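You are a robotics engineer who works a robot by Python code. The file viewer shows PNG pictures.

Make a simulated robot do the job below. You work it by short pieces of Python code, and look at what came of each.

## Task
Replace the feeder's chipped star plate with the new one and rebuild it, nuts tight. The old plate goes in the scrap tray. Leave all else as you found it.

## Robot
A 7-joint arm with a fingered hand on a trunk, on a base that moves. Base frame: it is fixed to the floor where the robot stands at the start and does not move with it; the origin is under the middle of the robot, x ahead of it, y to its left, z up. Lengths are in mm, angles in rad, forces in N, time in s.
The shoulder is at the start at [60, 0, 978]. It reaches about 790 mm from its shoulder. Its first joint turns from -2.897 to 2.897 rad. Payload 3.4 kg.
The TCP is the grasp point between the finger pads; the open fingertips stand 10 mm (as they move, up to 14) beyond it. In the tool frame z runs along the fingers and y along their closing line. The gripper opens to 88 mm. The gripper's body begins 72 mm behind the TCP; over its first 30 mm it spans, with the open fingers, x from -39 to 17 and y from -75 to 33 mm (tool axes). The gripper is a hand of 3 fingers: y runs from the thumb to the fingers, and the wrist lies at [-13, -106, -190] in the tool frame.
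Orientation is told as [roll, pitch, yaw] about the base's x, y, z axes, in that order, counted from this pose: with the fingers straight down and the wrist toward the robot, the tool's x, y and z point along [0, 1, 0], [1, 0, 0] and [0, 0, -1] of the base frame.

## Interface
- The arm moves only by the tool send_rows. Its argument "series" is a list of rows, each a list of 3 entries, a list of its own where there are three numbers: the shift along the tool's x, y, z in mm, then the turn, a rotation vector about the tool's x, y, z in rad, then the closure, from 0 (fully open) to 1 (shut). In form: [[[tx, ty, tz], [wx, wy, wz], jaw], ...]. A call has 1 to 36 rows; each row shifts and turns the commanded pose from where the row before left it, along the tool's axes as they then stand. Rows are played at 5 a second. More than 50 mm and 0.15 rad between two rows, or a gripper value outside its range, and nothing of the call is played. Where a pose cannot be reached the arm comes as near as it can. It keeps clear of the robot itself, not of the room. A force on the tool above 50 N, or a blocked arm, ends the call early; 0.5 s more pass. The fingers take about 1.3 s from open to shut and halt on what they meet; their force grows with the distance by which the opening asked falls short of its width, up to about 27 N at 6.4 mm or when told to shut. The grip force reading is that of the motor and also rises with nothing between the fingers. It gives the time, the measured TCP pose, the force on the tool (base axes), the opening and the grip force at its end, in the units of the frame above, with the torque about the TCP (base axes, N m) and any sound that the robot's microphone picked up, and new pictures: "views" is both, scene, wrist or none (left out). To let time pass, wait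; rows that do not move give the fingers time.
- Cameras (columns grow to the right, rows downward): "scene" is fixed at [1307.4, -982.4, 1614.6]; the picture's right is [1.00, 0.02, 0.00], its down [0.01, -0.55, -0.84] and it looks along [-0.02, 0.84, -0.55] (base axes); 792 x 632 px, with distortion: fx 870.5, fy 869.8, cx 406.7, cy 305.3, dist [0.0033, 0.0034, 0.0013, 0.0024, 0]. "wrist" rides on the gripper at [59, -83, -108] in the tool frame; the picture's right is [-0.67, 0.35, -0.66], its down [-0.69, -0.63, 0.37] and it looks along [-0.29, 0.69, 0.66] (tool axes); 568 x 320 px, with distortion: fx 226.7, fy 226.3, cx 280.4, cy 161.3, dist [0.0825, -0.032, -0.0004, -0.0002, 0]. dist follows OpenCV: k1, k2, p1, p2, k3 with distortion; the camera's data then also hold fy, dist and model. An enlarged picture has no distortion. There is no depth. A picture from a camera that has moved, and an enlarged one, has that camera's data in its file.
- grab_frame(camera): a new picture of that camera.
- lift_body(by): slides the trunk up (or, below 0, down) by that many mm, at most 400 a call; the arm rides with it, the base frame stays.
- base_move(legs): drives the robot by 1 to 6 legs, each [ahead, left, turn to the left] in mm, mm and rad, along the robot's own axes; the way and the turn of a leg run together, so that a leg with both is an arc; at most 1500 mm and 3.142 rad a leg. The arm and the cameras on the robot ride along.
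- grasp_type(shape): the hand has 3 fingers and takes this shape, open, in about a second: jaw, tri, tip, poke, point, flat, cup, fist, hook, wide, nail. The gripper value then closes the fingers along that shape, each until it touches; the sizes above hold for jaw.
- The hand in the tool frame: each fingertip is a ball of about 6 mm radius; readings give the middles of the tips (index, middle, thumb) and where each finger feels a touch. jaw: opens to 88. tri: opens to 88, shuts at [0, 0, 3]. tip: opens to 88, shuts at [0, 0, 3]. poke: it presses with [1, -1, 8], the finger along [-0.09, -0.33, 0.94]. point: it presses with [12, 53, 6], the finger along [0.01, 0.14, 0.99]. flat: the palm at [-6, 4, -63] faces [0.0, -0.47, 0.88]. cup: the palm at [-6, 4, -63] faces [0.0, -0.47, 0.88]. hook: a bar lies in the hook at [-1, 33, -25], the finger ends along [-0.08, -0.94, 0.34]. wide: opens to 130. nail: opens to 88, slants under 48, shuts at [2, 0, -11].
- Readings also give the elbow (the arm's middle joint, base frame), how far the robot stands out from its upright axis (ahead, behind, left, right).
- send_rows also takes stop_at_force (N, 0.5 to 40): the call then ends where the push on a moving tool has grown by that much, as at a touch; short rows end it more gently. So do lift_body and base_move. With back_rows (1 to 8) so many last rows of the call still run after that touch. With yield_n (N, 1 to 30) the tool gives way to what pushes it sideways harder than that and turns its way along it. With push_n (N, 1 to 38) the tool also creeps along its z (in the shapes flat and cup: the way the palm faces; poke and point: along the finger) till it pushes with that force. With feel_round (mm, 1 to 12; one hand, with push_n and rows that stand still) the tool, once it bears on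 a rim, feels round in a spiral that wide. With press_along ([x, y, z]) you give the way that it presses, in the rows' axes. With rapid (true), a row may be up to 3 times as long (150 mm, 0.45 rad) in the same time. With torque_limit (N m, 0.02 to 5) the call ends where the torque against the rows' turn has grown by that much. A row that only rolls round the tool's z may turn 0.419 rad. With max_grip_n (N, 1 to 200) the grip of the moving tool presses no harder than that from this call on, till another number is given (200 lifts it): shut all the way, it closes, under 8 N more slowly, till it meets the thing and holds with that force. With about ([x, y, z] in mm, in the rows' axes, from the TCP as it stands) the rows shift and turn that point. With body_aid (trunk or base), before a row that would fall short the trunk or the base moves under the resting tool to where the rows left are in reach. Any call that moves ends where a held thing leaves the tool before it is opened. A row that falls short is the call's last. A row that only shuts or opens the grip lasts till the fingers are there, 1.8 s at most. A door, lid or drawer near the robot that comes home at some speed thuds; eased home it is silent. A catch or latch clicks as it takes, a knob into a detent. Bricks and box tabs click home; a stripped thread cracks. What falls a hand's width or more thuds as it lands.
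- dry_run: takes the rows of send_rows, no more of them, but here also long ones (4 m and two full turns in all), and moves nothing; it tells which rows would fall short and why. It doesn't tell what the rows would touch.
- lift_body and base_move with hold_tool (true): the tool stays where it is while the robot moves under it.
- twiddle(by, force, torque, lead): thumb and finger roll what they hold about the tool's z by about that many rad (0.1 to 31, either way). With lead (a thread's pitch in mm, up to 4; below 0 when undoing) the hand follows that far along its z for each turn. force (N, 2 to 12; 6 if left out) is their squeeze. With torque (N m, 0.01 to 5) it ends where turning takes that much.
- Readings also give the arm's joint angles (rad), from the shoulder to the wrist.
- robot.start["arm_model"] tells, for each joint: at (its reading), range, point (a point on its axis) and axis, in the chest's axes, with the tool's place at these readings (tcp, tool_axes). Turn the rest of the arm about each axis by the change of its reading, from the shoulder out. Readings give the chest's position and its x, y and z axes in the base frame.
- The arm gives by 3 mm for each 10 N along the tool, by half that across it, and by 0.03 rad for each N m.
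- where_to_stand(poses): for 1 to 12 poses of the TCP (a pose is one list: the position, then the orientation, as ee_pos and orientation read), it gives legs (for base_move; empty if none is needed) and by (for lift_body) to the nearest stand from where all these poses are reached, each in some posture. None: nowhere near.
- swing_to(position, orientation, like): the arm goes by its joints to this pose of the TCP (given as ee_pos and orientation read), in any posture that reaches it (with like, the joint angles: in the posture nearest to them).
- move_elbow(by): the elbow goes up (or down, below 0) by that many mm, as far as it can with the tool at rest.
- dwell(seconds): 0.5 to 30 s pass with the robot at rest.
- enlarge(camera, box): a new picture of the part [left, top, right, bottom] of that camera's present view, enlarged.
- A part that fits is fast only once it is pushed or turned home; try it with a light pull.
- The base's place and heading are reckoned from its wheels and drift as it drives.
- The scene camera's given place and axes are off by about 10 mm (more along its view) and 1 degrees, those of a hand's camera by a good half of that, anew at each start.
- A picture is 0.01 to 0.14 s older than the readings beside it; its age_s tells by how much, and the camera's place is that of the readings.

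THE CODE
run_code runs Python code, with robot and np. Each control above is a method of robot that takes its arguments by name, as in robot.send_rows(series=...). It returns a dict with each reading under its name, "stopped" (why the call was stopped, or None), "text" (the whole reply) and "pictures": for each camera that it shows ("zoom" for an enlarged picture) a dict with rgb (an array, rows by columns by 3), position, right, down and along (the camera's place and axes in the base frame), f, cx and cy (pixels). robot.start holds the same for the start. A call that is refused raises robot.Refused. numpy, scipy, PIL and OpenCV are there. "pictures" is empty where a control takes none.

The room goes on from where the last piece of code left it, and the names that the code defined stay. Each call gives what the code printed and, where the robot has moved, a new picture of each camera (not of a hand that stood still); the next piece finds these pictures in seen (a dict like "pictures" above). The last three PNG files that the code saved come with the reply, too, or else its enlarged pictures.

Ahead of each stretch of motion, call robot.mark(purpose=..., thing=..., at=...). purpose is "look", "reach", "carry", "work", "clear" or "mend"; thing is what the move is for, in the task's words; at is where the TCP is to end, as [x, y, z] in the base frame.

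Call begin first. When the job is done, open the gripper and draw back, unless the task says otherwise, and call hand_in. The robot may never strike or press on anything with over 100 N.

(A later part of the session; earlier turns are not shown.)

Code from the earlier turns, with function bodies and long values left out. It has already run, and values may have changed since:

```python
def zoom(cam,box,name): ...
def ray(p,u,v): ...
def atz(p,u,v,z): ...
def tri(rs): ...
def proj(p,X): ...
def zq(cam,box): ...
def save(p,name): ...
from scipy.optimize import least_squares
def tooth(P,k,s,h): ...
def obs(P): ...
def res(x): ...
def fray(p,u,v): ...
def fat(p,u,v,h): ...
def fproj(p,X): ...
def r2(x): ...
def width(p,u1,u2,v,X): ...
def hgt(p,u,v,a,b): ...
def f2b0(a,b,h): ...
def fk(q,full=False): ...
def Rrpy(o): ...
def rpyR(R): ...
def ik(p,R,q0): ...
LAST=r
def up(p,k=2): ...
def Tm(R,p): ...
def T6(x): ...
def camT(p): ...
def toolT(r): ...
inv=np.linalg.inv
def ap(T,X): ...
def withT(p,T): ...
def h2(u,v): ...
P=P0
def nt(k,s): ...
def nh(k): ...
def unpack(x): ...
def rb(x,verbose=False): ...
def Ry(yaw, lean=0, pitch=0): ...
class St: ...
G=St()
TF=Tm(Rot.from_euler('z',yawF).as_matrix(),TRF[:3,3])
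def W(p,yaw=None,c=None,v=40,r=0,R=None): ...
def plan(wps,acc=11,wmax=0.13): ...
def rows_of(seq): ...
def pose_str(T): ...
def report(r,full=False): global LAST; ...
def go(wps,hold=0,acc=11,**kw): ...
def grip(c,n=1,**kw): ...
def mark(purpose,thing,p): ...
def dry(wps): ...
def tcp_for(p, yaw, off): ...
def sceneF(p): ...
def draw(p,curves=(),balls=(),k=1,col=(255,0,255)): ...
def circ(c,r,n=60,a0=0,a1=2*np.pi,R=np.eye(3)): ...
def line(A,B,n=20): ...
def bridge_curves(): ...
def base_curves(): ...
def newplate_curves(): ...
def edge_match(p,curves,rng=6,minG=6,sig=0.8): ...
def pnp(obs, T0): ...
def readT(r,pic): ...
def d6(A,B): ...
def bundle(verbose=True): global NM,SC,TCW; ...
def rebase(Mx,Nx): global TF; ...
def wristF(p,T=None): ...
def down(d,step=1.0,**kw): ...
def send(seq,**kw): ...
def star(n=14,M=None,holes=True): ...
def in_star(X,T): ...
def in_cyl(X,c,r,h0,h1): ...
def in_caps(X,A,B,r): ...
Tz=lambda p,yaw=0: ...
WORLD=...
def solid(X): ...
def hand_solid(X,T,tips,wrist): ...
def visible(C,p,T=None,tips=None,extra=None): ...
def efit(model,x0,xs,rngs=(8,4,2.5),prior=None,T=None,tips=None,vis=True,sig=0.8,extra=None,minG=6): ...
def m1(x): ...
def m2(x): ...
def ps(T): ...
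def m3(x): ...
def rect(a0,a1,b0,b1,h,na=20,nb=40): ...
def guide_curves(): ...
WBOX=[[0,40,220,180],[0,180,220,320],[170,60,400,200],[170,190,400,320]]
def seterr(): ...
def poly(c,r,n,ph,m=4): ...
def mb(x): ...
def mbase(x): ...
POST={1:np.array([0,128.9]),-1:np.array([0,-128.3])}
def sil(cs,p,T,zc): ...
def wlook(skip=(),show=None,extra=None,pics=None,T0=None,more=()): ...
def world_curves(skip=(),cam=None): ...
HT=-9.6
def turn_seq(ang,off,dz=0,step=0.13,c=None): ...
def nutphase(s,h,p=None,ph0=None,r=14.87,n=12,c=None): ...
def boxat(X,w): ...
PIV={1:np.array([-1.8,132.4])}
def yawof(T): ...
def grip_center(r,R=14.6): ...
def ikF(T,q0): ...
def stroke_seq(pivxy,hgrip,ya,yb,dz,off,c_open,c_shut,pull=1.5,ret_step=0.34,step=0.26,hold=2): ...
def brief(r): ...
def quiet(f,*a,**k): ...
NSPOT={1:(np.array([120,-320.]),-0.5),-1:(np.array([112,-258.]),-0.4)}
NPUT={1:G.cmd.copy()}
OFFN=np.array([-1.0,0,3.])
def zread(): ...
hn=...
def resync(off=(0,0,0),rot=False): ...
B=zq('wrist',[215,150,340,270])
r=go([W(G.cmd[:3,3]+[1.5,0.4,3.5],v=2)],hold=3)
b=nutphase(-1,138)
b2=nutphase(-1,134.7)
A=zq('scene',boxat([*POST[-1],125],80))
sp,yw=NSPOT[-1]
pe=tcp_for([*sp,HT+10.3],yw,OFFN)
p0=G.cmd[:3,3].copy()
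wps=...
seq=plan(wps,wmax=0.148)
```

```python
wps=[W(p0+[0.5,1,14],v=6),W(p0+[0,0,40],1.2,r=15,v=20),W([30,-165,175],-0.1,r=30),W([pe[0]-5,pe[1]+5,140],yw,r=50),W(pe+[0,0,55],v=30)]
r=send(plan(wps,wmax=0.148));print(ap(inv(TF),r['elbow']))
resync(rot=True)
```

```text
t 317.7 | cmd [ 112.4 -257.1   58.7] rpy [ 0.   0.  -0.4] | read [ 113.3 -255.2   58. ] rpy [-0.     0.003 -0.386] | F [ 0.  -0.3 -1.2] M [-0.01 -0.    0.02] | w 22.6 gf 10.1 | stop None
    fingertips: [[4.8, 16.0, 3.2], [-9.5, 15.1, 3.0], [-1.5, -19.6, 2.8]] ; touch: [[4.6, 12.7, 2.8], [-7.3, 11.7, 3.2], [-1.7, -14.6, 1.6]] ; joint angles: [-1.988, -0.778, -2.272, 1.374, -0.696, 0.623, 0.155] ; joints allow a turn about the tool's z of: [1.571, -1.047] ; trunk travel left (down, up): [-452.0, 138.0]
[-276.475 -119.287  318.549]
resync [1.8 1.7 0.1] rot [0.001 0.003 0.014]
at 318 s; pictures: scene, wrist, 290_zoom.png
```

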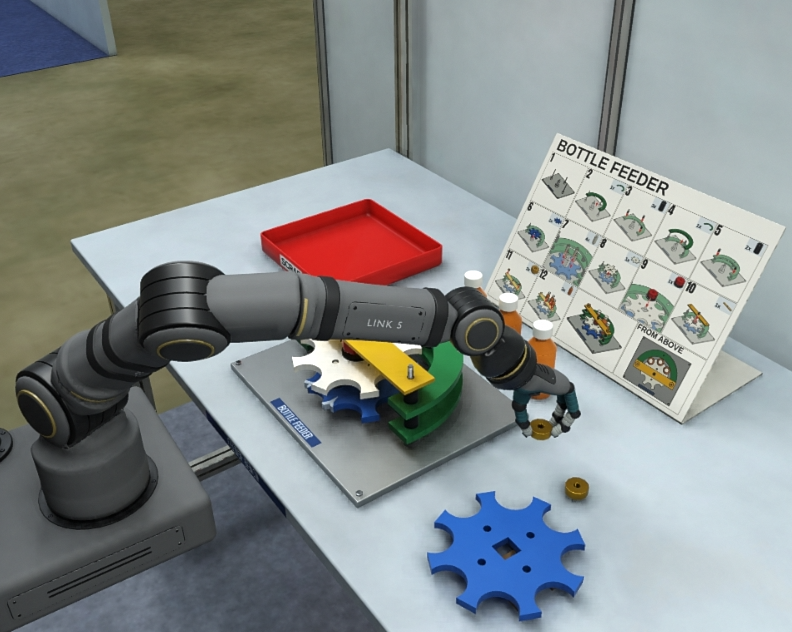

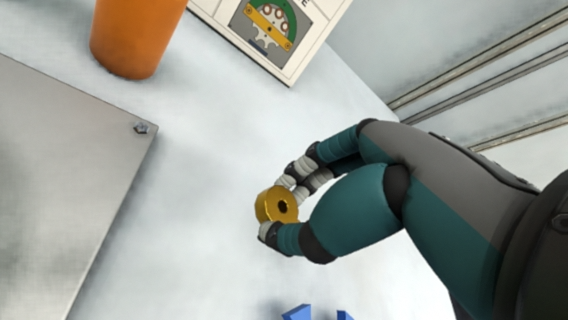

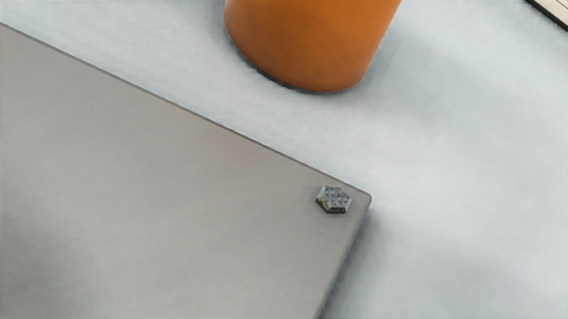

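```python
r=go([W(pe+[0,0,20],yw,v=25),W(pe+[0,0,5],v=10)])
r=down(11,1.2,stop_at_force=2)
A=zq('scene',boxat([*sp,10],110));B=zq('wrist',[215,150,340,270]);save(draw(sceneF(A),[circ([*sp,HT+17.2],14.9,24)]),'a.png');save(up(B),'b.png')
```

```text
t 319.9 | cmd [ 112.4 -257.1    8.7] rpy [ 0.   0.  -0.4] | read [ 109.6 -256.     8.7] rpy [-0.002  0.004 -0.404] | F [ 0.6 -0.9  0.3] M [-0.    0.03 -0.02] | w 22.6 gf 10.0 | stop None
    fingertips: [[4.8, 16.0, 3.2], [-9.5, 15.1, 3.0], [-0.3, -18.1, 2.1]] ; touch: [[4.9, 12.6, 3.5], [-5.7, 12.0, 2.9], [-0.6, -14.9, 1.6]] ; joint angles: [-1.951, -0.88, -2.239, 1.442, -0.927, 0.545, 0.323] ; joints allow a turn about the tool's z of: [1.745, -1.047] ; trunk travel left (down, up): [-452.0, 138.0]
t 322.1 | cmd [ 112.4 -257.1    2.3] rpy [ 0.   0.  -0.4] | read [ 110.5 -255.6    2.3] rpy [-0.002  0.004 -0.402] | F [-0.1 -0.   1.4] M [-0.01  0.01  0.03] | w 22.7 gf 9.9 | stop stopped in row 8: the force on the tool changed by as much as was asked; the commanded pose now lies on the row's line, as far along as the tool got
    fingertips: [[4.8, 16.0, 3.2], [-9.5, 15.1, 3.0], [-0.3, -18.1, 2.1]] ; touch: [[5.1, 12.7, 3.1], [-7.1, 11.5, 3.3], [0.2, -14.6, 1.8]] ; joint angles: [-1.958, -0.887, -2.25, 1.447, -0.937, 0.531, 0.335] ; joints allow a turn about the tool's z of: [1.745, -1.047] ; trunk travel left (down, up): [-451.0, 139.0] ; stopped in row 8: the force on the tool changed by as much as was asked; the commanded pose now lies on the row's line, as far along as the tool got
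at 322 s; pictures: scene, wrist, a.png, b.png
```

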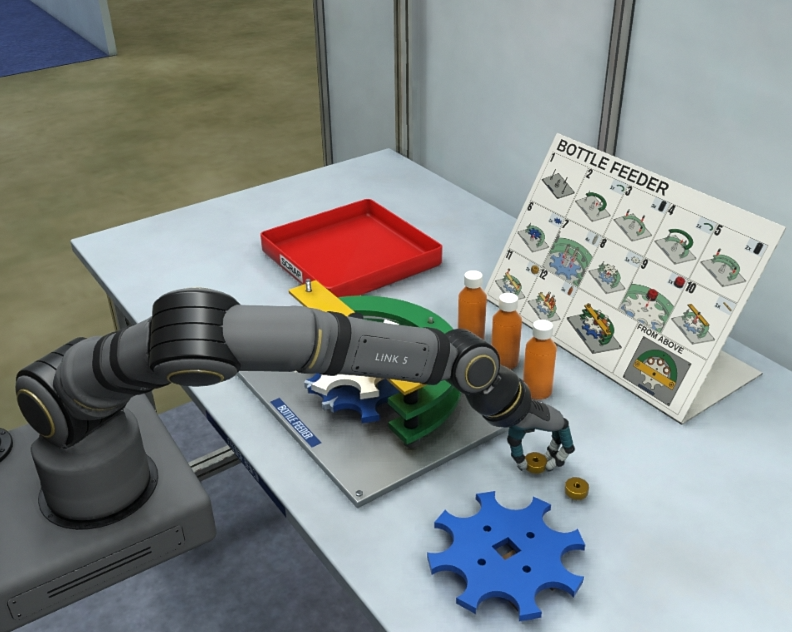

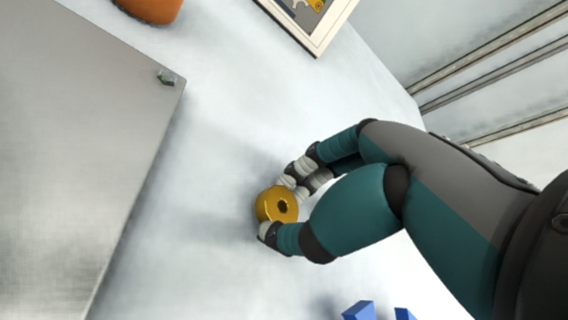

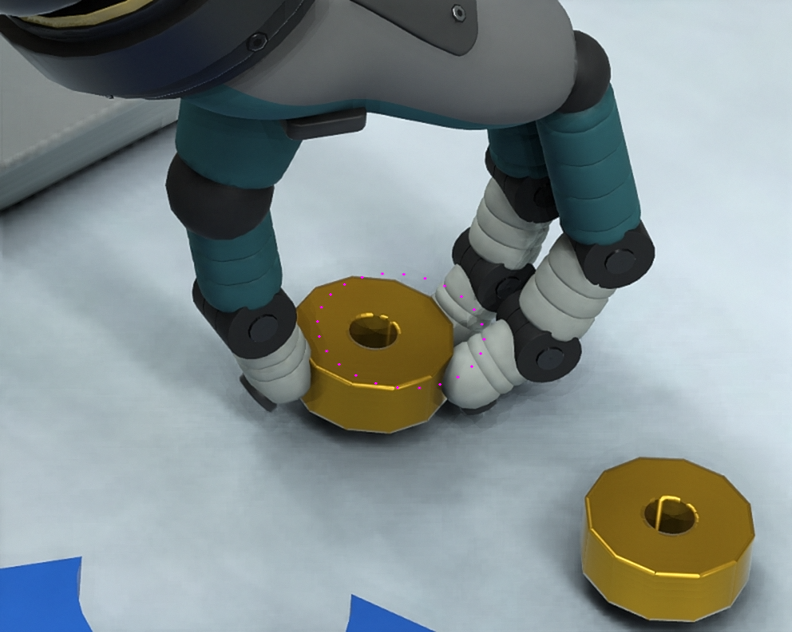

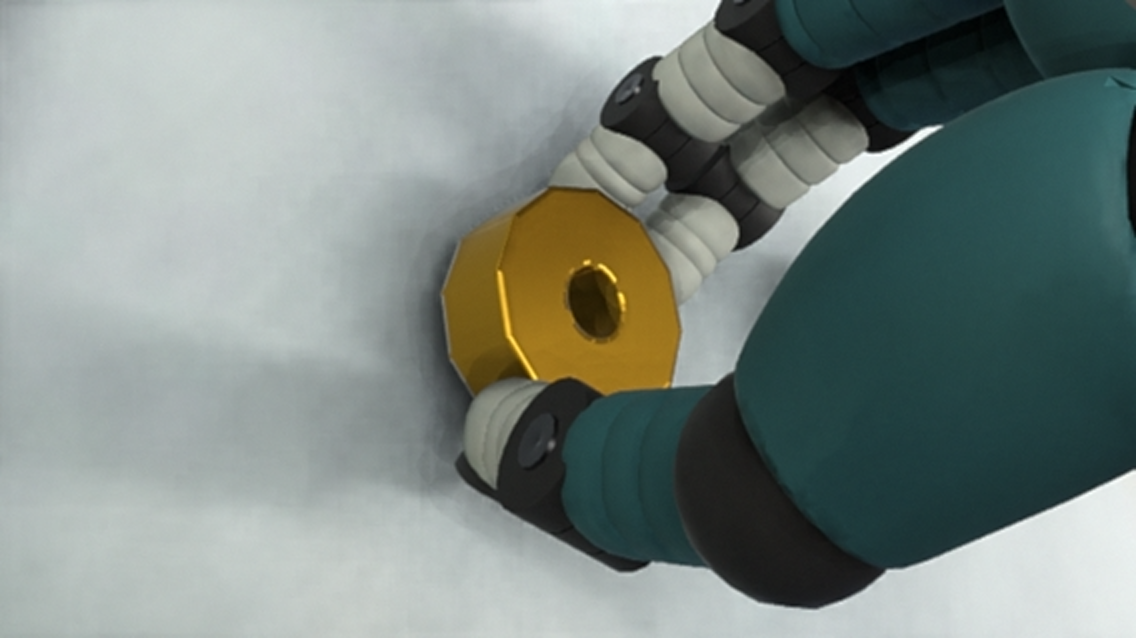

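```python
NPUT[-1]=G.cmd.copy();WORLD['nuts'][-1]=np.array([108,-256,HT])
Tch=Tm(np.array(LAST['chest axes']).T,LAST['chest position'])
qn=np.array(LAST['joint angles'])
qa,e=ikF(Tm(Ry(-0.35),[80,-215,180]),qn);print(qa.round(2),e)
for ql in ([0.1,-0.1,0,2.0,0.1,0.7,-0.2],[-0.3,-0.1,-0.4,2.0,0.1,0.7,-0.2]):
    qb,e=ikF(Tm(Ry(0),[0,0,190]),np.array(ql));print(qb.round(2),e)
    for f in np.linspace(0,1,9):
        X,pts=fk(qa+(qb-qa)*f,True);X=inv(TF)@Tch@X;print('  ',X[:3,3].round(0),rpyR(X[:3,:3]).round(2),ap(inv(TF)@Tch,pts[3]).round(0))
```

```text
[-1.71 -0.61 -1.87  1.42 -0.67  0.89  0.15] 1.1766458939820226e-05
[ 0.1  -0.28 -0.08  2.04  0.17  0.75 -0.32] 6.141518994089563e-06
   [  80. -215.  180.] [-0.    0.   -0.35] [-323. -100.  354.]
   [  64. -194.  220.] [ 0.06 -0.07 -0.31] [-355.  -93.  364.]
   [  47. -168.  255.] [ 0.09 -0.14 -0.26] [-383.  -77.  374.]
   [  33. -137.  278.] [ 0.08 -0.19 -0.2 ] [-405.  -57.  382.]
   [  22. -104.  288.] [ 0.05 -0.21 -0.15] [-420.  -33.  390.]
   [ 14. -72. 282.] [ 0.02 -0.19 -0.09] [-427.   -7.  396.]
   [ 10. -43. 262.] [-0.   -0.15 -0.05] [-427.   17.  401.]
   [  6. -19. 230.] [-0.01 -0.08 -0.02] [-421.   39.  404.]
   [  0.   0. 190.] [-0.  0. -0.] [-410.   56.  406.]
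[-0.25 -0.3  -0.37  2.04  0.01  0.74 -0.19] 4.837732592712284e-06
   [  80. -215.  180.] [-0.    0.   -0.35] [-323. -100.  354.]
   [  68. -192.  211.] [ 0.05 -0.06 -0.3 ] [-349.  -93.  363.]
   [  55. -165.  237.] [ 0.08 -0.11 -0.25] [-372.  -81.  372.]
   [  43. -136.  255.] [ 0.08 -0.14 -0.2 ] [-392.  -65.  380.]
   [  33. -105.  263.] [ 0.06 -0.16 -0.15] [-406.  -47.  387.]
   [ 24. -75. 260.] [ 0.04 -0.15 -0.1 ] [-416.  -26.  393.]
   [ 16. -46. 246.] [ 0.02 -0.12 -0.06] [-420.   -6.  398.]
   [  9. -21. 222.] [ 0.   -0.07 -0.02] [-419.   14.  402.]
   [  0.  -0. 190.] [0. 0. 0.] [-414.   32.  405.]
at 322 s; pictures: none, as the robot has not moved
```

```python
def swing(T,like):
    X=TF@T;r=robot.swing_to(position=[float(x) for x in X[:3,3]],orientation=[float(x) for x in rpyR(X[:3,:3])],like=[float(x) for x in like])
    G.cmd=T.copy();report(r);return r
p0=G.cmd[:3,3].copy()
mark('clear','right brass nut',p0+[0,0,120])
r=quiet(grip,0.52)
r=quiet(go,[W(p0+[0,0,30],v=15),W(p0+[-15,20,140],-0.35,c=0.58,v=35)])
pt=tcp_for([0.1,0.4,130],0,[-2,0,3])
mark('reach','bridge',pt)
r=swing(Tm(Ry(0),pt+[0,1,30]),[0.1,-0.28,-0.08,2.04,0.17,0.75,-0.32])
G.err=np.array([0,-1.5,0.])
T=wlook(show='a.png');print(pt)
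```

```text
t 329.7 | cmd [  0.1   3.4 163. ] rpy [0. 0. 0.] | read [  0.4   3.1 163.9] rpy [ 0.001  0.004 -0.005] | F [ 0.1 -0.2  1.1] M [-0.01 -0.01 -0.02] | w 37.5 gf 0.0 | stop None
    fingertips: [[5.0, 23.7, 2.8], [-9.6, 24.8, 2.4], [-0.3, -25.7, 2.3]] ; joint angles: [0.108, -0.258, -0.072, 2.115, 0.185, 0.663, -0.332] ; trunk travel left (down, up): [-451.0, 139.0]
TRUE [ -0.    2.  162.2] rpy [-0.002 -0.001 -0.006] true-cmd [-0.105 -1.404 -0.825 -0.002 -0.001 -0.006] | true-read [-0.4 -1.1 -1.8] [-0.9 -0.  -1.3] sd [0.04 0.02 0.04] (487, 477, 0.2) coarse [-0.75  0.75 -0.75]
[  0.1   2.4 133. ]
at 330 s; pictures: scene, wrist, a.png
```

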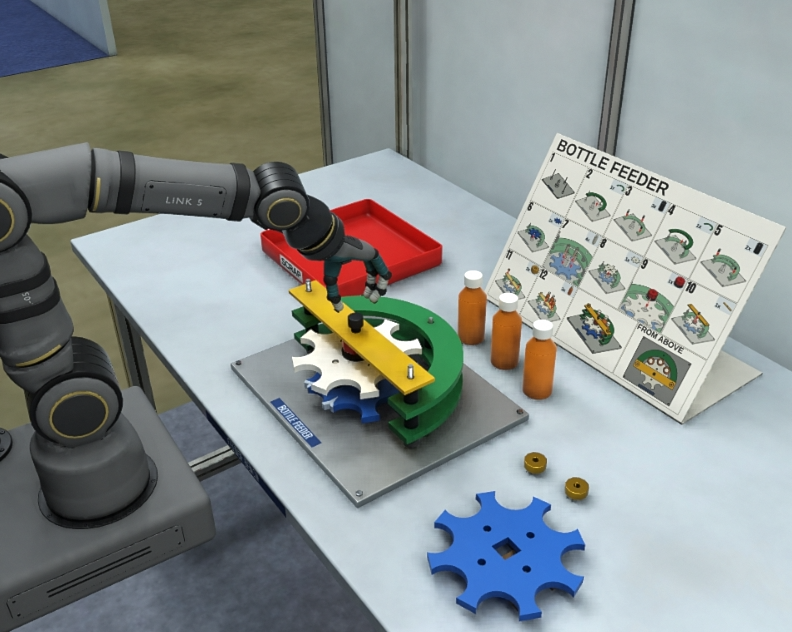

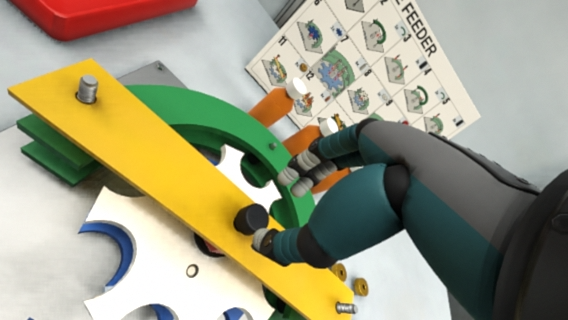

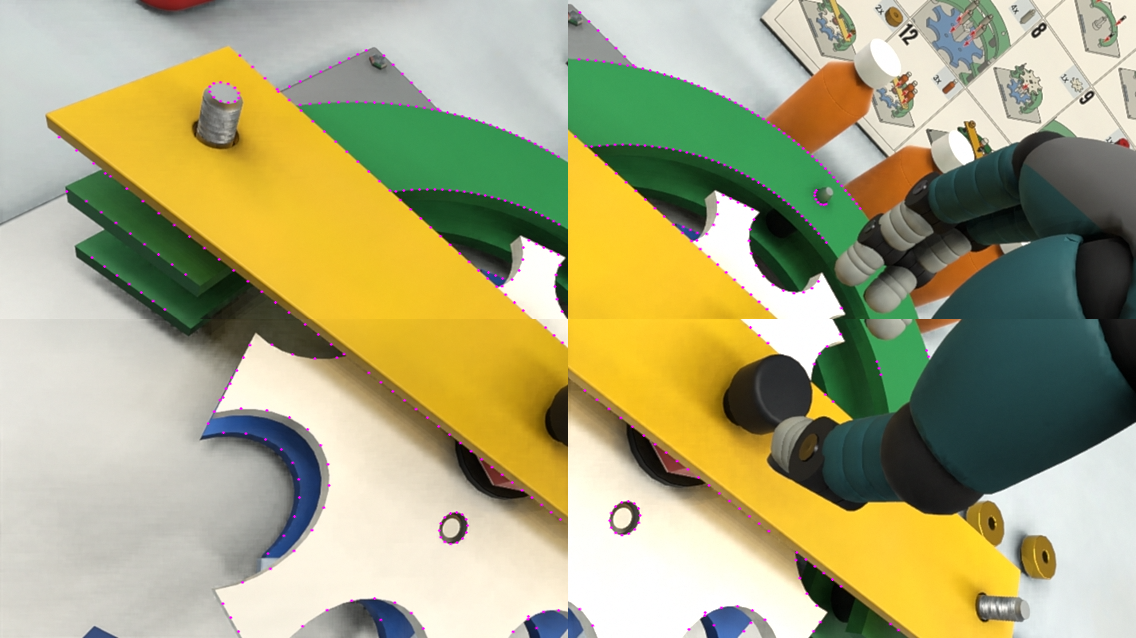

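```python
seterr();pg=pt-G.err+[-0.7,-0.5,0]
r=quiet(go,[W(pg+[0,0,8],c=0.62,v=14),W(pg,c=0.64,v=7)])
r=grip(0.95,max_grip_n=18);print(grip_center(r,10.8))
PICKB=G.cmd.copy()
p0=G.cmd[:3,3].copy()
mark('carry','bridge',p0+[0,0,38])
r=go([W(p0+[0,0,24],v=6),W(p0+[0,0,38],v=8)],hold=2,stop_at_force=9)
A=zq('scene',[270,220,460,400]);save(A,'a.png')
```

```text
t 332.1 | cmd [ -0.5   3.3 133.8] rpy [0. 0. 0.] | read [ -0.6   2.9 133.6] rpy [ 0.001  0.004 -0.005] | F [-0.1  0.5  0. ] M [ 0.   -0.03 -0.01] | w 17.2 gf 17.6 | stop None
    mean force: [-0.36, -0.18, 0.29] ; fingertips: [[5.0, 13.3, 3.1], [-8.9, 14.3, 3.2], [0.1, -12.5, 2.5]] ; touch: [[4.3, 9.4, 3.2], [-7.6, 10.3, 2.3], [-0.9, -9.2, 2.4]] ; joint angles: [0.096, -0.237, -0.084, 2.192, 0.213, 0.565, -0.367] ; joints allow a turn about the tool's z of: [3.142, -2.618] ; trunk travel left (down, up): [-451.0, 139.0]
[-2.616  1.714 13.968]
t 334.2 | cmd [ -0.5   3.3 171.8] rpy [0. 0. 0.] | read [ -1.6   1.8 172.1] rpy [ 0.001  0.004 -0.005] | F [-0.1 -0.4 -2.2] M [-0.01  0.02  0.02] | w 16.6 gf 18.0 | stop None
    mean force: [-0.35, -0.26, -2.15] ; fingertips: [[5.0, 13.3, 3.1], [-8.9, 14.3, 3.2], [0.1, -12.5, 2.5]] ; touch: [[4.4, 9.8, 3.9], [-7.3, 10.3, 3.1], [0.1, -9.8, 2.4]] ; joint angles: [0.171, -0.267, -0.023, 2.093, 0.208, 0.698, -0.351] ; joints allow a turn about the tool's z of: [2.443, -2.269] ; trunk travel left (down, up): [-451.0, 139.0]
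at 334 s; pictures: scene, wrist, a.png
```

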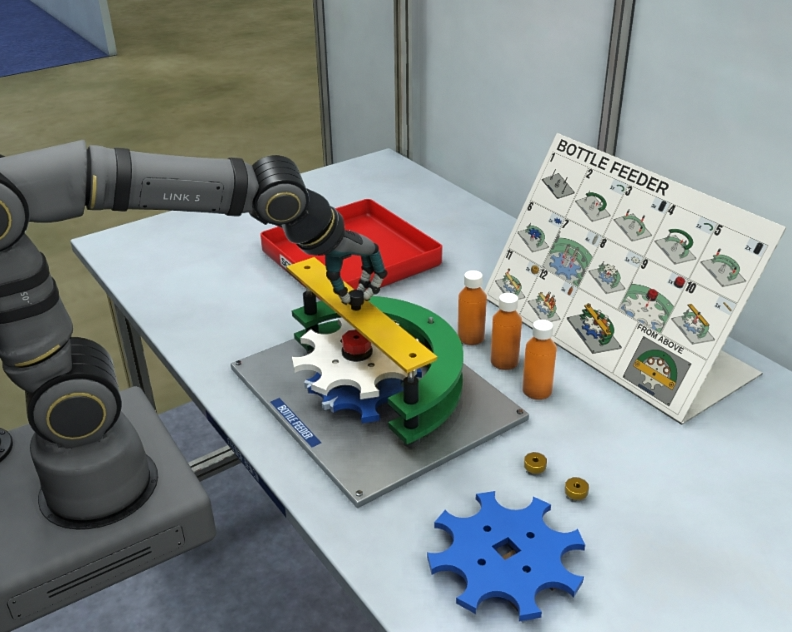

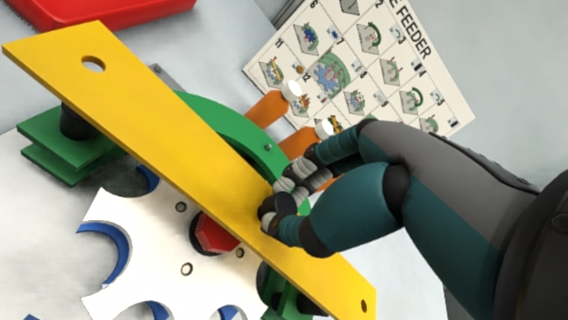

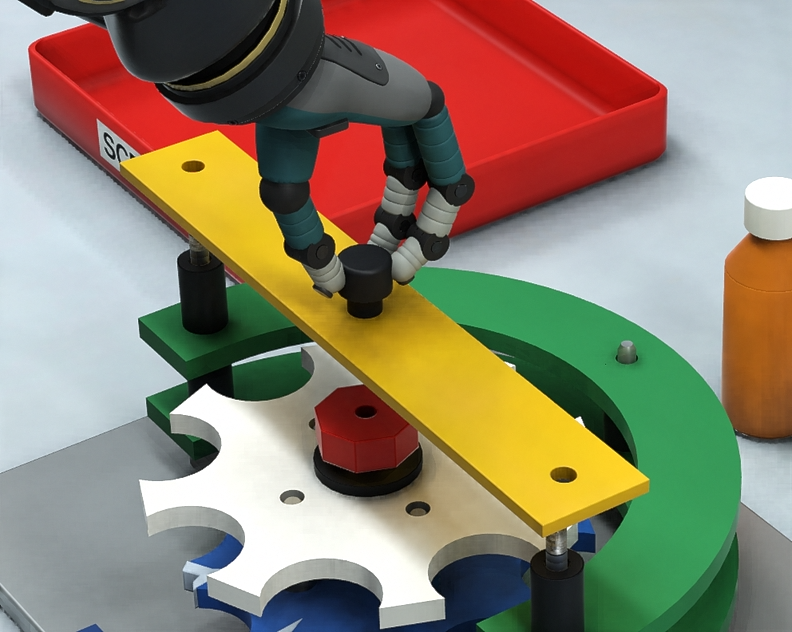

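```python
def bridge_model(T,cam):
    nrm=np.array([[-1,0,0],[0,-1,0],[1,0,0],[0,1,0]]);cs=[]
    for c,n in zip(rect(-P['brw'],P['brw'],-P['brl'],P['brl'],-.2,14,70),nrm):
        far=(ap(inv(T),cam)-c.mean(0))@n<0;cs.append(ap(T,c if far else c+[0,0,-4.45]))
    cs+=[ap(T,circ([0,s*128.6,0],4.8,20)) for s in(1,-1)]
    return cs
def fit_bridge(T0,pics,rngs=(12,8,5,3,2),prior=None):
    keep=WORLD['bridge'];WORLD['bridge']=Tz([0,0,-500])
    mod=lambda x:[(p,bridge_model(T0@T6(x),p['position'])) for p in pics]
    x,sd,q=efit(mod,np.zeros(6),[1,1,1,.01,.01,.01],rngs=rngs,T=G.true,tips=LAST['fingertips'],prior=prior or (lambda x:np.r_[x[:3]/5,x[3:]/.05]))
    WORLD['bridge']=keep;T=T0@T6(x);print('bridge',ps(T),sd.round(3),q);return T
T=wlook(skip=('bridge',))
pA=sceneF(A)
# start from the two hole centres
cand=[fat(A,193,166,150),fat(A,563,475,150)];print(cand)
def hole_pose(p,uvL,uvR,c0):
    f=lambda x:np.r_[(proj(p,ap(Tz(c0)@T6([*x[:4],0,x[4]]),[[0,128.6,0],[0,-128.6,0]]))-[uvL,uvR]).ravel(),x[:3]/1.]
    s=least_squares(f,np.zeros(5));return Tz(c0)@T6(np.array([*s.x[:4],0,s.x[4]]))
Tb=hole_pose(pA,(193,166),(563,475),G.true[:3,3]+[1,-2,-21]);print(ps(Tb))
Tb=fit_bridge(Tb,[pA]+[wristF(p,G.true) for p in G.wp],rngs=(6,4,2.5))
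print('in hand',(inv(G.true)@Tb)[:3,3])
ZT=zq('scene',[250,185,455,310]);save(ZT,'a.png')
save(draw(pA,[G.fitpts[0]]),'b.png')
```

```text
TRUE [ -0.7   0.2 170.9] rpy [-0.001  0.001 -0.006] true-cmd [-0.247 -3.063 -0.899 -0.001  0.001 -0.006] | true-read [ 0.9 -1.6 -1.2] [-0.2 -0.5 -0.7] sd [0.06 0.04 0.06] (256, 254, 0.13) coarse [ 0.   -0.75  0.  ]
[array([  2.536, 132.789, 150.   ]), array([  -0.155, -133.154,  150.   ])]
[  0.7  -1.6 150.5] rpy [ 0.026 -0.     0.01 ]
bridge [  0.7  -1.7 150.6] rpy [0.024 0.019 0.01 ] [0.029 0.041 0.044 0.    0.001 0.   ] (311, 308, 0.21)
in hand [-1.859  1.504 20.305]
at 334 s; pictures: a.png, b.png
```

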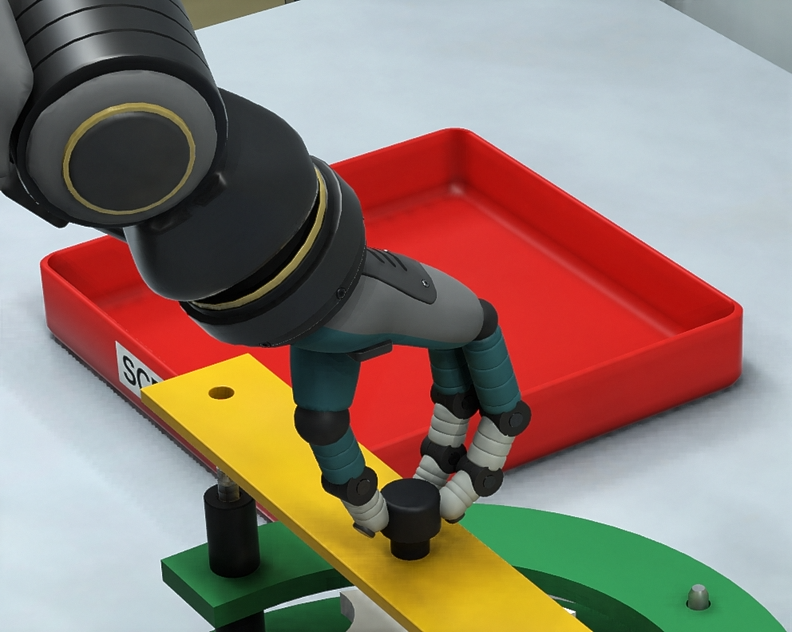

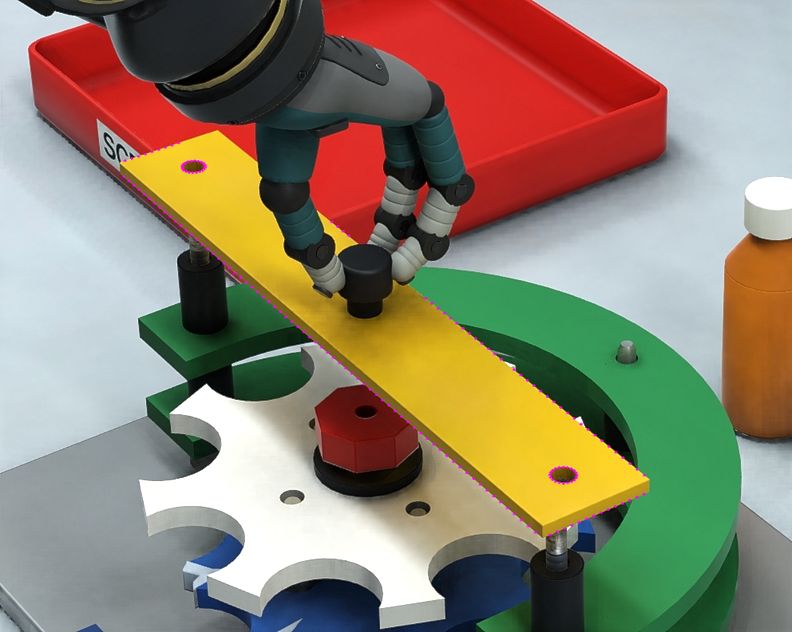

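```python
for u,v in [(55,340),(200,461),(520,469),(730,386)]: print(fat(ZT,u,v,HT))
c=fat(ZT,741,375,HT);hr=hgt(ZT,742,308,c[0],c[1])[2];print('rim',hr)
for u,v in [(50,254),(400,138),(480,137),(730,296)]: print(fat(ZT,u,v,hr))
p0=G.cmd[:3,3].copy();BSP=np.array([48,385.])
pe=np.array([BSP[0]-1,BSP[1]+6,HT+4.85+20.3+1])
mark('carry','bridge',pe)
wps=[W(p0+[3,15,14],r=10,v=15),W([pe[0],pe[1]-15,186],r=40,v=38),W(pe+[0,0,30],v=32),W(pe+[0,0,8],v=10)]
seq=plan(wps,acc=8);print(len(seq),robot.dry_run(series=rows_of(seq))['text'])
r=send(seq)
r=down(13,1.2,stop_at_force=2.6)
A=zq('scene',boxat([*BSP,10],200));save(A,'a.png')
```

```text
[ 89.801 466.058  -9.6  ]
[ 90.798 327.089  -9.6  ]
[204.432 234.758  -9.6  ]
[325.981 237.155  -9.6  ]
rim 26.683895229609448
[100.216 483.393  26.684]
[304.141 488.498  26.684]
[337.802 464.926  26.684]
[338.909 254.767  26.684]
21 every row is in reach
fingertips at the last pose, as now bent (base frame): [[1012.0, 339.0, 853.0], [1021.0, 328.0, 853.0], [994.0, 320.0, 854.0]]
t 339.6 | cmd [ 47.  391.   24.6] rpy [0. 0. 0.] | read [ 47.4 389.9  25.7] rpy [0.001 0.001 0.003] | F [ 0.4  0.3 -2.3] M [ 0.04 -0.    0.  ] | w 16.4 gf 17.8 | stop None
    fingertips: [[5.0, 13.3, 3.1], [-8.9, 14.3, 3.2], [1.1, -13.8, 2.7]] ; touch: [[4.0, 10.0, 3.1], [-7.8, 10.9, 3.2], [-0.5, -8.9, 2.2]] ; joint angles: [-0.405, 0.632, 0.585, 1.569, -1.141, 0.855, 1.501] ; joints allow a turn about the tool's z of: [1.222, -2.269] ; trunk travel left (down, up): [-451.0, 139.0]
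t 342.3 | cmd [ 47.  391.   14.6] rpy [0. 0. 0.] | read [ 46.  390.9  14.6] rpy [ 0.001 -0.001  0.004] | F [-0.   0.1  0.2] M [ 0.01 -0.07 -0.02] | w 15.5 gf 17.9 | stop stopped in row 11: the force on the tool changed by as much as was asked; the commanded pose now lies on the row's line, as far along as the tool got
    fingertips: [[5.0, 13.3, 3.1], [-9.2, 13.8, 3.3], [1.1, -13.8, 2.7]] ; touch: [[4.0, 10.5, 2.5], [-7.1, 10.0, 2.5], [0.6, -9.2, 1.9]] ; joint angles: [-0.417, 0.644, 0.569, 1.578, -1.161, 0.841, 1.525] ; joints allow a turn about the tool's z of: [1.222, -2.269] ; trunk travel left (down, up): [-451.0, 139.0] ; stopped in row 11: the force on the tool changed by as much as was asked; the commanded pose now lies on the row's line, as far along as the tool got
at 342 s; pictures: scene, wrist, a.png
```

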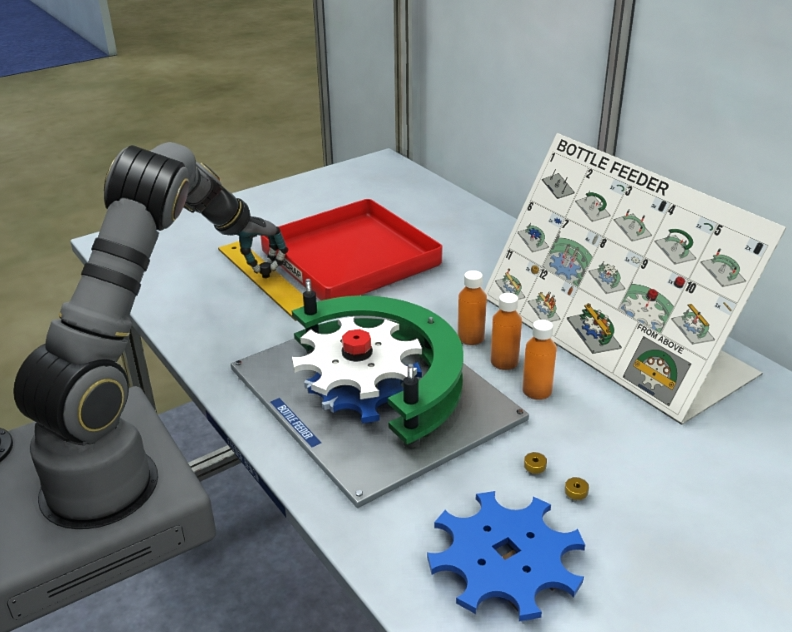

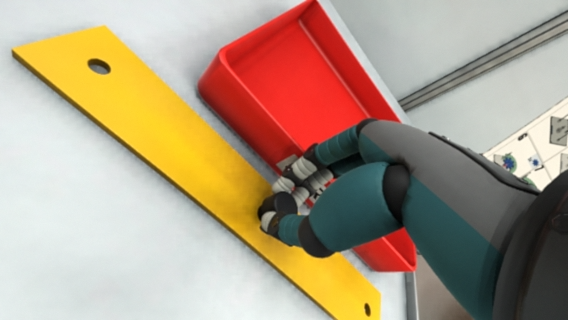

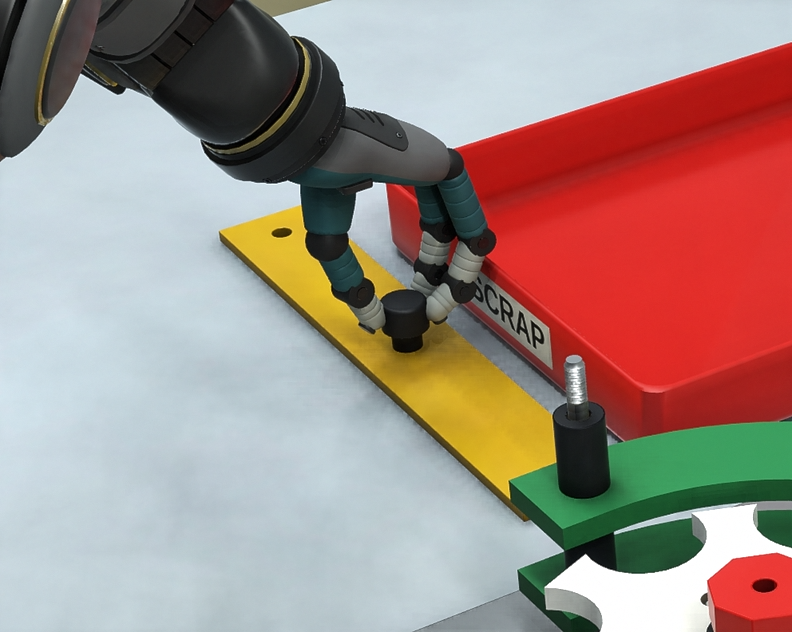

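```python
BPUT=G.cmd.copy()
RN=zq('scene',boxat([0,0,90],100));save(RN,'a.png');print(boxat([0,0,90],100),RN['f'])
WORLD['bridge']=Tz([48,386,HT+4.85])
```

```text
[306, 304, 406, 384] 6869.2
at 342 s; pictures: a.png
```

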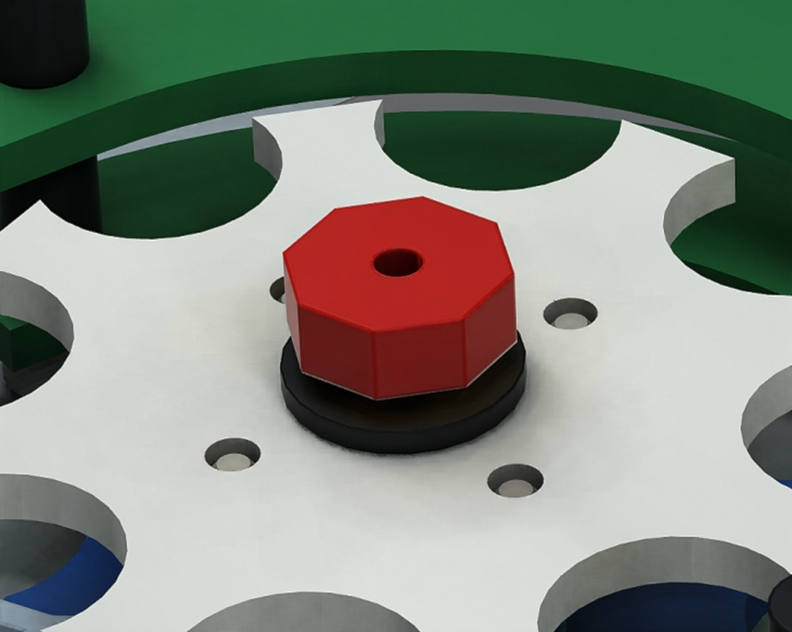

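```python
c=hgt(RN,398,262,0,0);print(c);hr_=c[2]
V=[(283,254),(335,209),(423,196),(497,221),(514,272),(465,320),(374,333),(298,305)]
for u,v in V:
    q=fat(RN,u,v,hr_);print(q[:2].round(1),np.hypot(*q[:2]).round(2),np.arctan2(q[1],q[0]).round(3))
q=fat(RN,374,333,hr_);print('oct bottom',hgt(RN,377,399,q[0],q[1]))
print('hole',width(RN,373,424,262,[0,0,hr_]),'flange',width(RN,281,526,365,[0,0,80]))
q=fat(RN,395,453,75.6);print(q,np.hypot(*q[:2]),hgt(RN,395,430,q[0],q[1]))
q=fat(RN,232,454,75.6);print('pin',hgt(RN,233,462,q[0],q[1]),width(RN,216,251,462,[-35,0,73]))
```

```text
[ -0.074   0.045 101.805]
[-15.   14.1] 20.58 2.39
[-0.2 20.4] 20.37 1.583
[14.5 14.5] 20.55 0.785
[20.8  0.3] 20.84 0.012
[ 14.6 -14.5] 20.61 -0.781
[ -0.2 -21.5] 21.47 -1.578
[-14.9 -15.4] 21.45 -2.341
[-21.1  -0.6] 21.11 -3.115
oct bottom [-15.005 -15.348  87.696]
hole 8.916459437995623 flange 43.252664548680784
[-12.585 -16.444  75.6  ] 20.706753479085304 [-12.41  -16.549  80.581]
pin [-35.66    0.129  73.849] 6.102943870634601
at 342 s; pictures: none, as the robot has not moved
```

```python
p0=G.cmd[:3,3].copy()
mark('clear','bridge',p0+[0,0,40])
r=quiet(grip,0.68)
ya=-1.963;G.err=np.array([0,-1.5,-0.7])
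pt=tcp_for([0,0,95],ya,[0.3,0.8,3]);pg=pt-G.err
mark('reach','red hub nut',pg)
wps=[W(p0+[-3,0,30],v=15,r=10),W([30,330,185],-0.3,r=70),W([5,40,175],ya+.2,c=0.42,r=30),W(pg+[0,0,22],ya,v=20)]
seq=plan(wps,wmax=.148);print(len(seq),robot.dry_run(series=rows_of(seq))['text'])
r=send(seq);resync(rot=True)
T=wlook(show='a.png',skip=('bridge',));print(pt)
```

```text
22 every row is in reach
fingertips at the last pose, as now bent (base frame): [[1208.0, -31.0, 949.0], [1195.0, -35.0, 949.0], [1193.0, 8.0, 950.0]]
t 348.9 | cmd [  0.    2.4 120.7] rpy [ 0.     0.    -1.963] | read [ -0.    1.  121.2] rpy [ 0.001  0.002 -1.965] | F [-0.7 -0.5 -0.2] M [0.01 0.02 0.02] | w 50.1 gf 0.1 | stop None
    fingertips: [[5.7, 32.4, 2.4], [-9.9, 30.5, 4.4], [0.8, -31.5, 2.9]] ; joint angles: [0.002, 0.262, 0.19, 1.679, -0.59, 1.578, 2.224] ; joints allow a turn about the tool's z of: [1.222, -4.712] ; trunk travel left (down, up): [-451.0, 139.0]
resync [ 0.5 -1.5  0.6] rot [ 0.001 -0.002 -0.002]
TRUE [  0.4  -0.2 120.4] rpy [ 0.003  0.001 -1.966] true-cmd [-0.127 -1.029 -0.902 -0.002 -0.002 -0.001] | true-read [ 0.4 -1.2 -0.9] [-0.4 -0.7 -0.8] sd [0.03 0.02 0.04] (422, 398, 0.19) coarse [0.   0.75 0.  ]
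[ 0.029  0.854 98.   ]
at 349 s; pictures: scene, wrist, a.png
```

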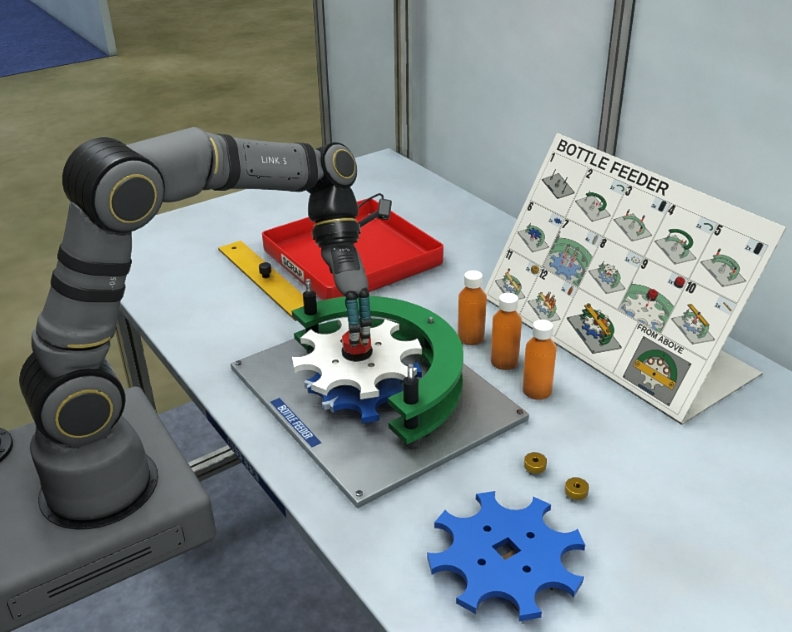

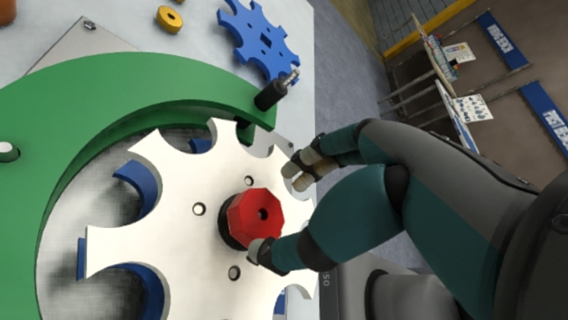

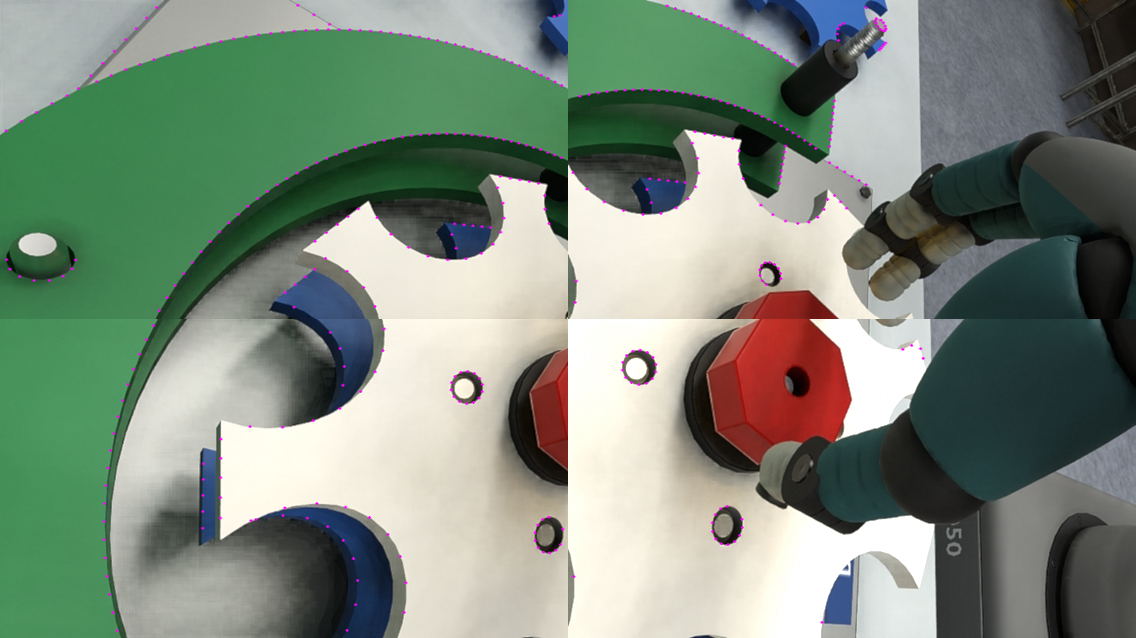

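```python
ZT2=zq('scene',[250,185,455,310])
def redfit(h,ph=None):
    p=zq('scene',boxat([0,0,h],80));best=None
    for ph0 in (np.arange(0,np.pi/4-1e-6,np.pi/32) if ph is None else [ph]):
        def mn(x):
            cs=poly([x[2],x[3],x[0]-.3],20.9,8,x[1],8)
            return [(sceneF(p),cs+[circ([x[2],x[3],x[0]],4.46,16)])]
        try: x,sd,q=efit(mn,[h,ph0,0,0],[1,.01,1,1],rngs=(8,5,3),vis=False,prior=lambda x:[x[2]/.1,x[3]/.1],minG=4)
        except Exception: continue
        if best is None or q[1]>best[1][1]: best=(x,q)
    G.rp=p;return best
print(redfit(101.9))
seterr();pg=pt-G.err
r=quiet(go,[W(pg,ya,c=0.46,v=9)])
r=grip(1.0,max_grip_n=200);gc=grip_center(r,19.4);print('centre',gc)
piv=np.array([0.0,gc[1],3.]);PIV[0]=ap(G.cmd,piv)[:2]
mark('work','red hub nut',pg)
r=send(turn_seq(0.6,piv,step=0.09))
print(PIV[0],redfit(101.9));save(G.rp,'a.png')
d=np.abs(ZT2['rgb'].astype(int)-ZT['rgb']).sum(2);save(np.clip(d,0,255).astype(np.uint8),'b.png')
```

```text
(array([102.226,   0.746,  -0.02 ,   0.023]), (47, 28, 0.89))
t 351.6 | cmd [ 0.2  1.9 98.9] rpy [ 0.     0.    -1.963] | read [ 0.8  3.4 96.5] rpy [ 0.002  0.001 -1.963] | F [-0.5  0.8 -0.7] M [ 0.01  0.01 -0.04] | w 33.1 gf 25.7 | stop None
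    mean force: [-0.09, -0.42, 0.14] ; fingertips: [[4.2, 24.5, 3.2], [-8.9, 24.0, 3.3], [-0.3, -20.6, 2.4]] ; touch: [[5.5, 21.4, 2.7], [-7.5, 21.2, 2.9], [-0.4, -17.8, 2.7]] ; joint angles: [0.054, 0.293, 0.258, 1.717, -0.609, 1.534, 2.278] ; joints allow a turn about the tool's z of: [1.396, -1.571] ; trunk travel left (down, up): [-451.0, 139.0]
centre [-1.514  2.551 22.683]
t 353.6 | cmd [-1.3  2.  98.9] rpy [ 0.     0.    -1.363] | read [-1.7  2.8 98.1] rpy [-0.009  0.    -1.363] | F [-1.3 -0.1 -0.3] M [-0.02 -0.04 -0.03] | w 27.8 gf 26.9 | stop None
    fingertips: [[7.4, 22.8, 3.6], [-9.2, 22.7, 2.4], [-3.0, -20.4, 1.6]] ; touch: [[6.8, 20.4, 3.3], [-6.2, 20.5, 2.2], [-3.2, -18.3, 2.3]] ; joint angles: [0.084, 0.068, 0.283, 1.998, -0.737, 1.166, 1.85] ; joints allow a turn about the tool's z of: [1.745, -1.047] ; trunk travel left (down, up): [-451.0, 139.0]
[-0.82  -0.474] (array([102.008,   0.742,  -0.031,   0.015]), (58, 41, 0.53))
at 354 s; pictures: scene, wrist, a.png, b.png
```

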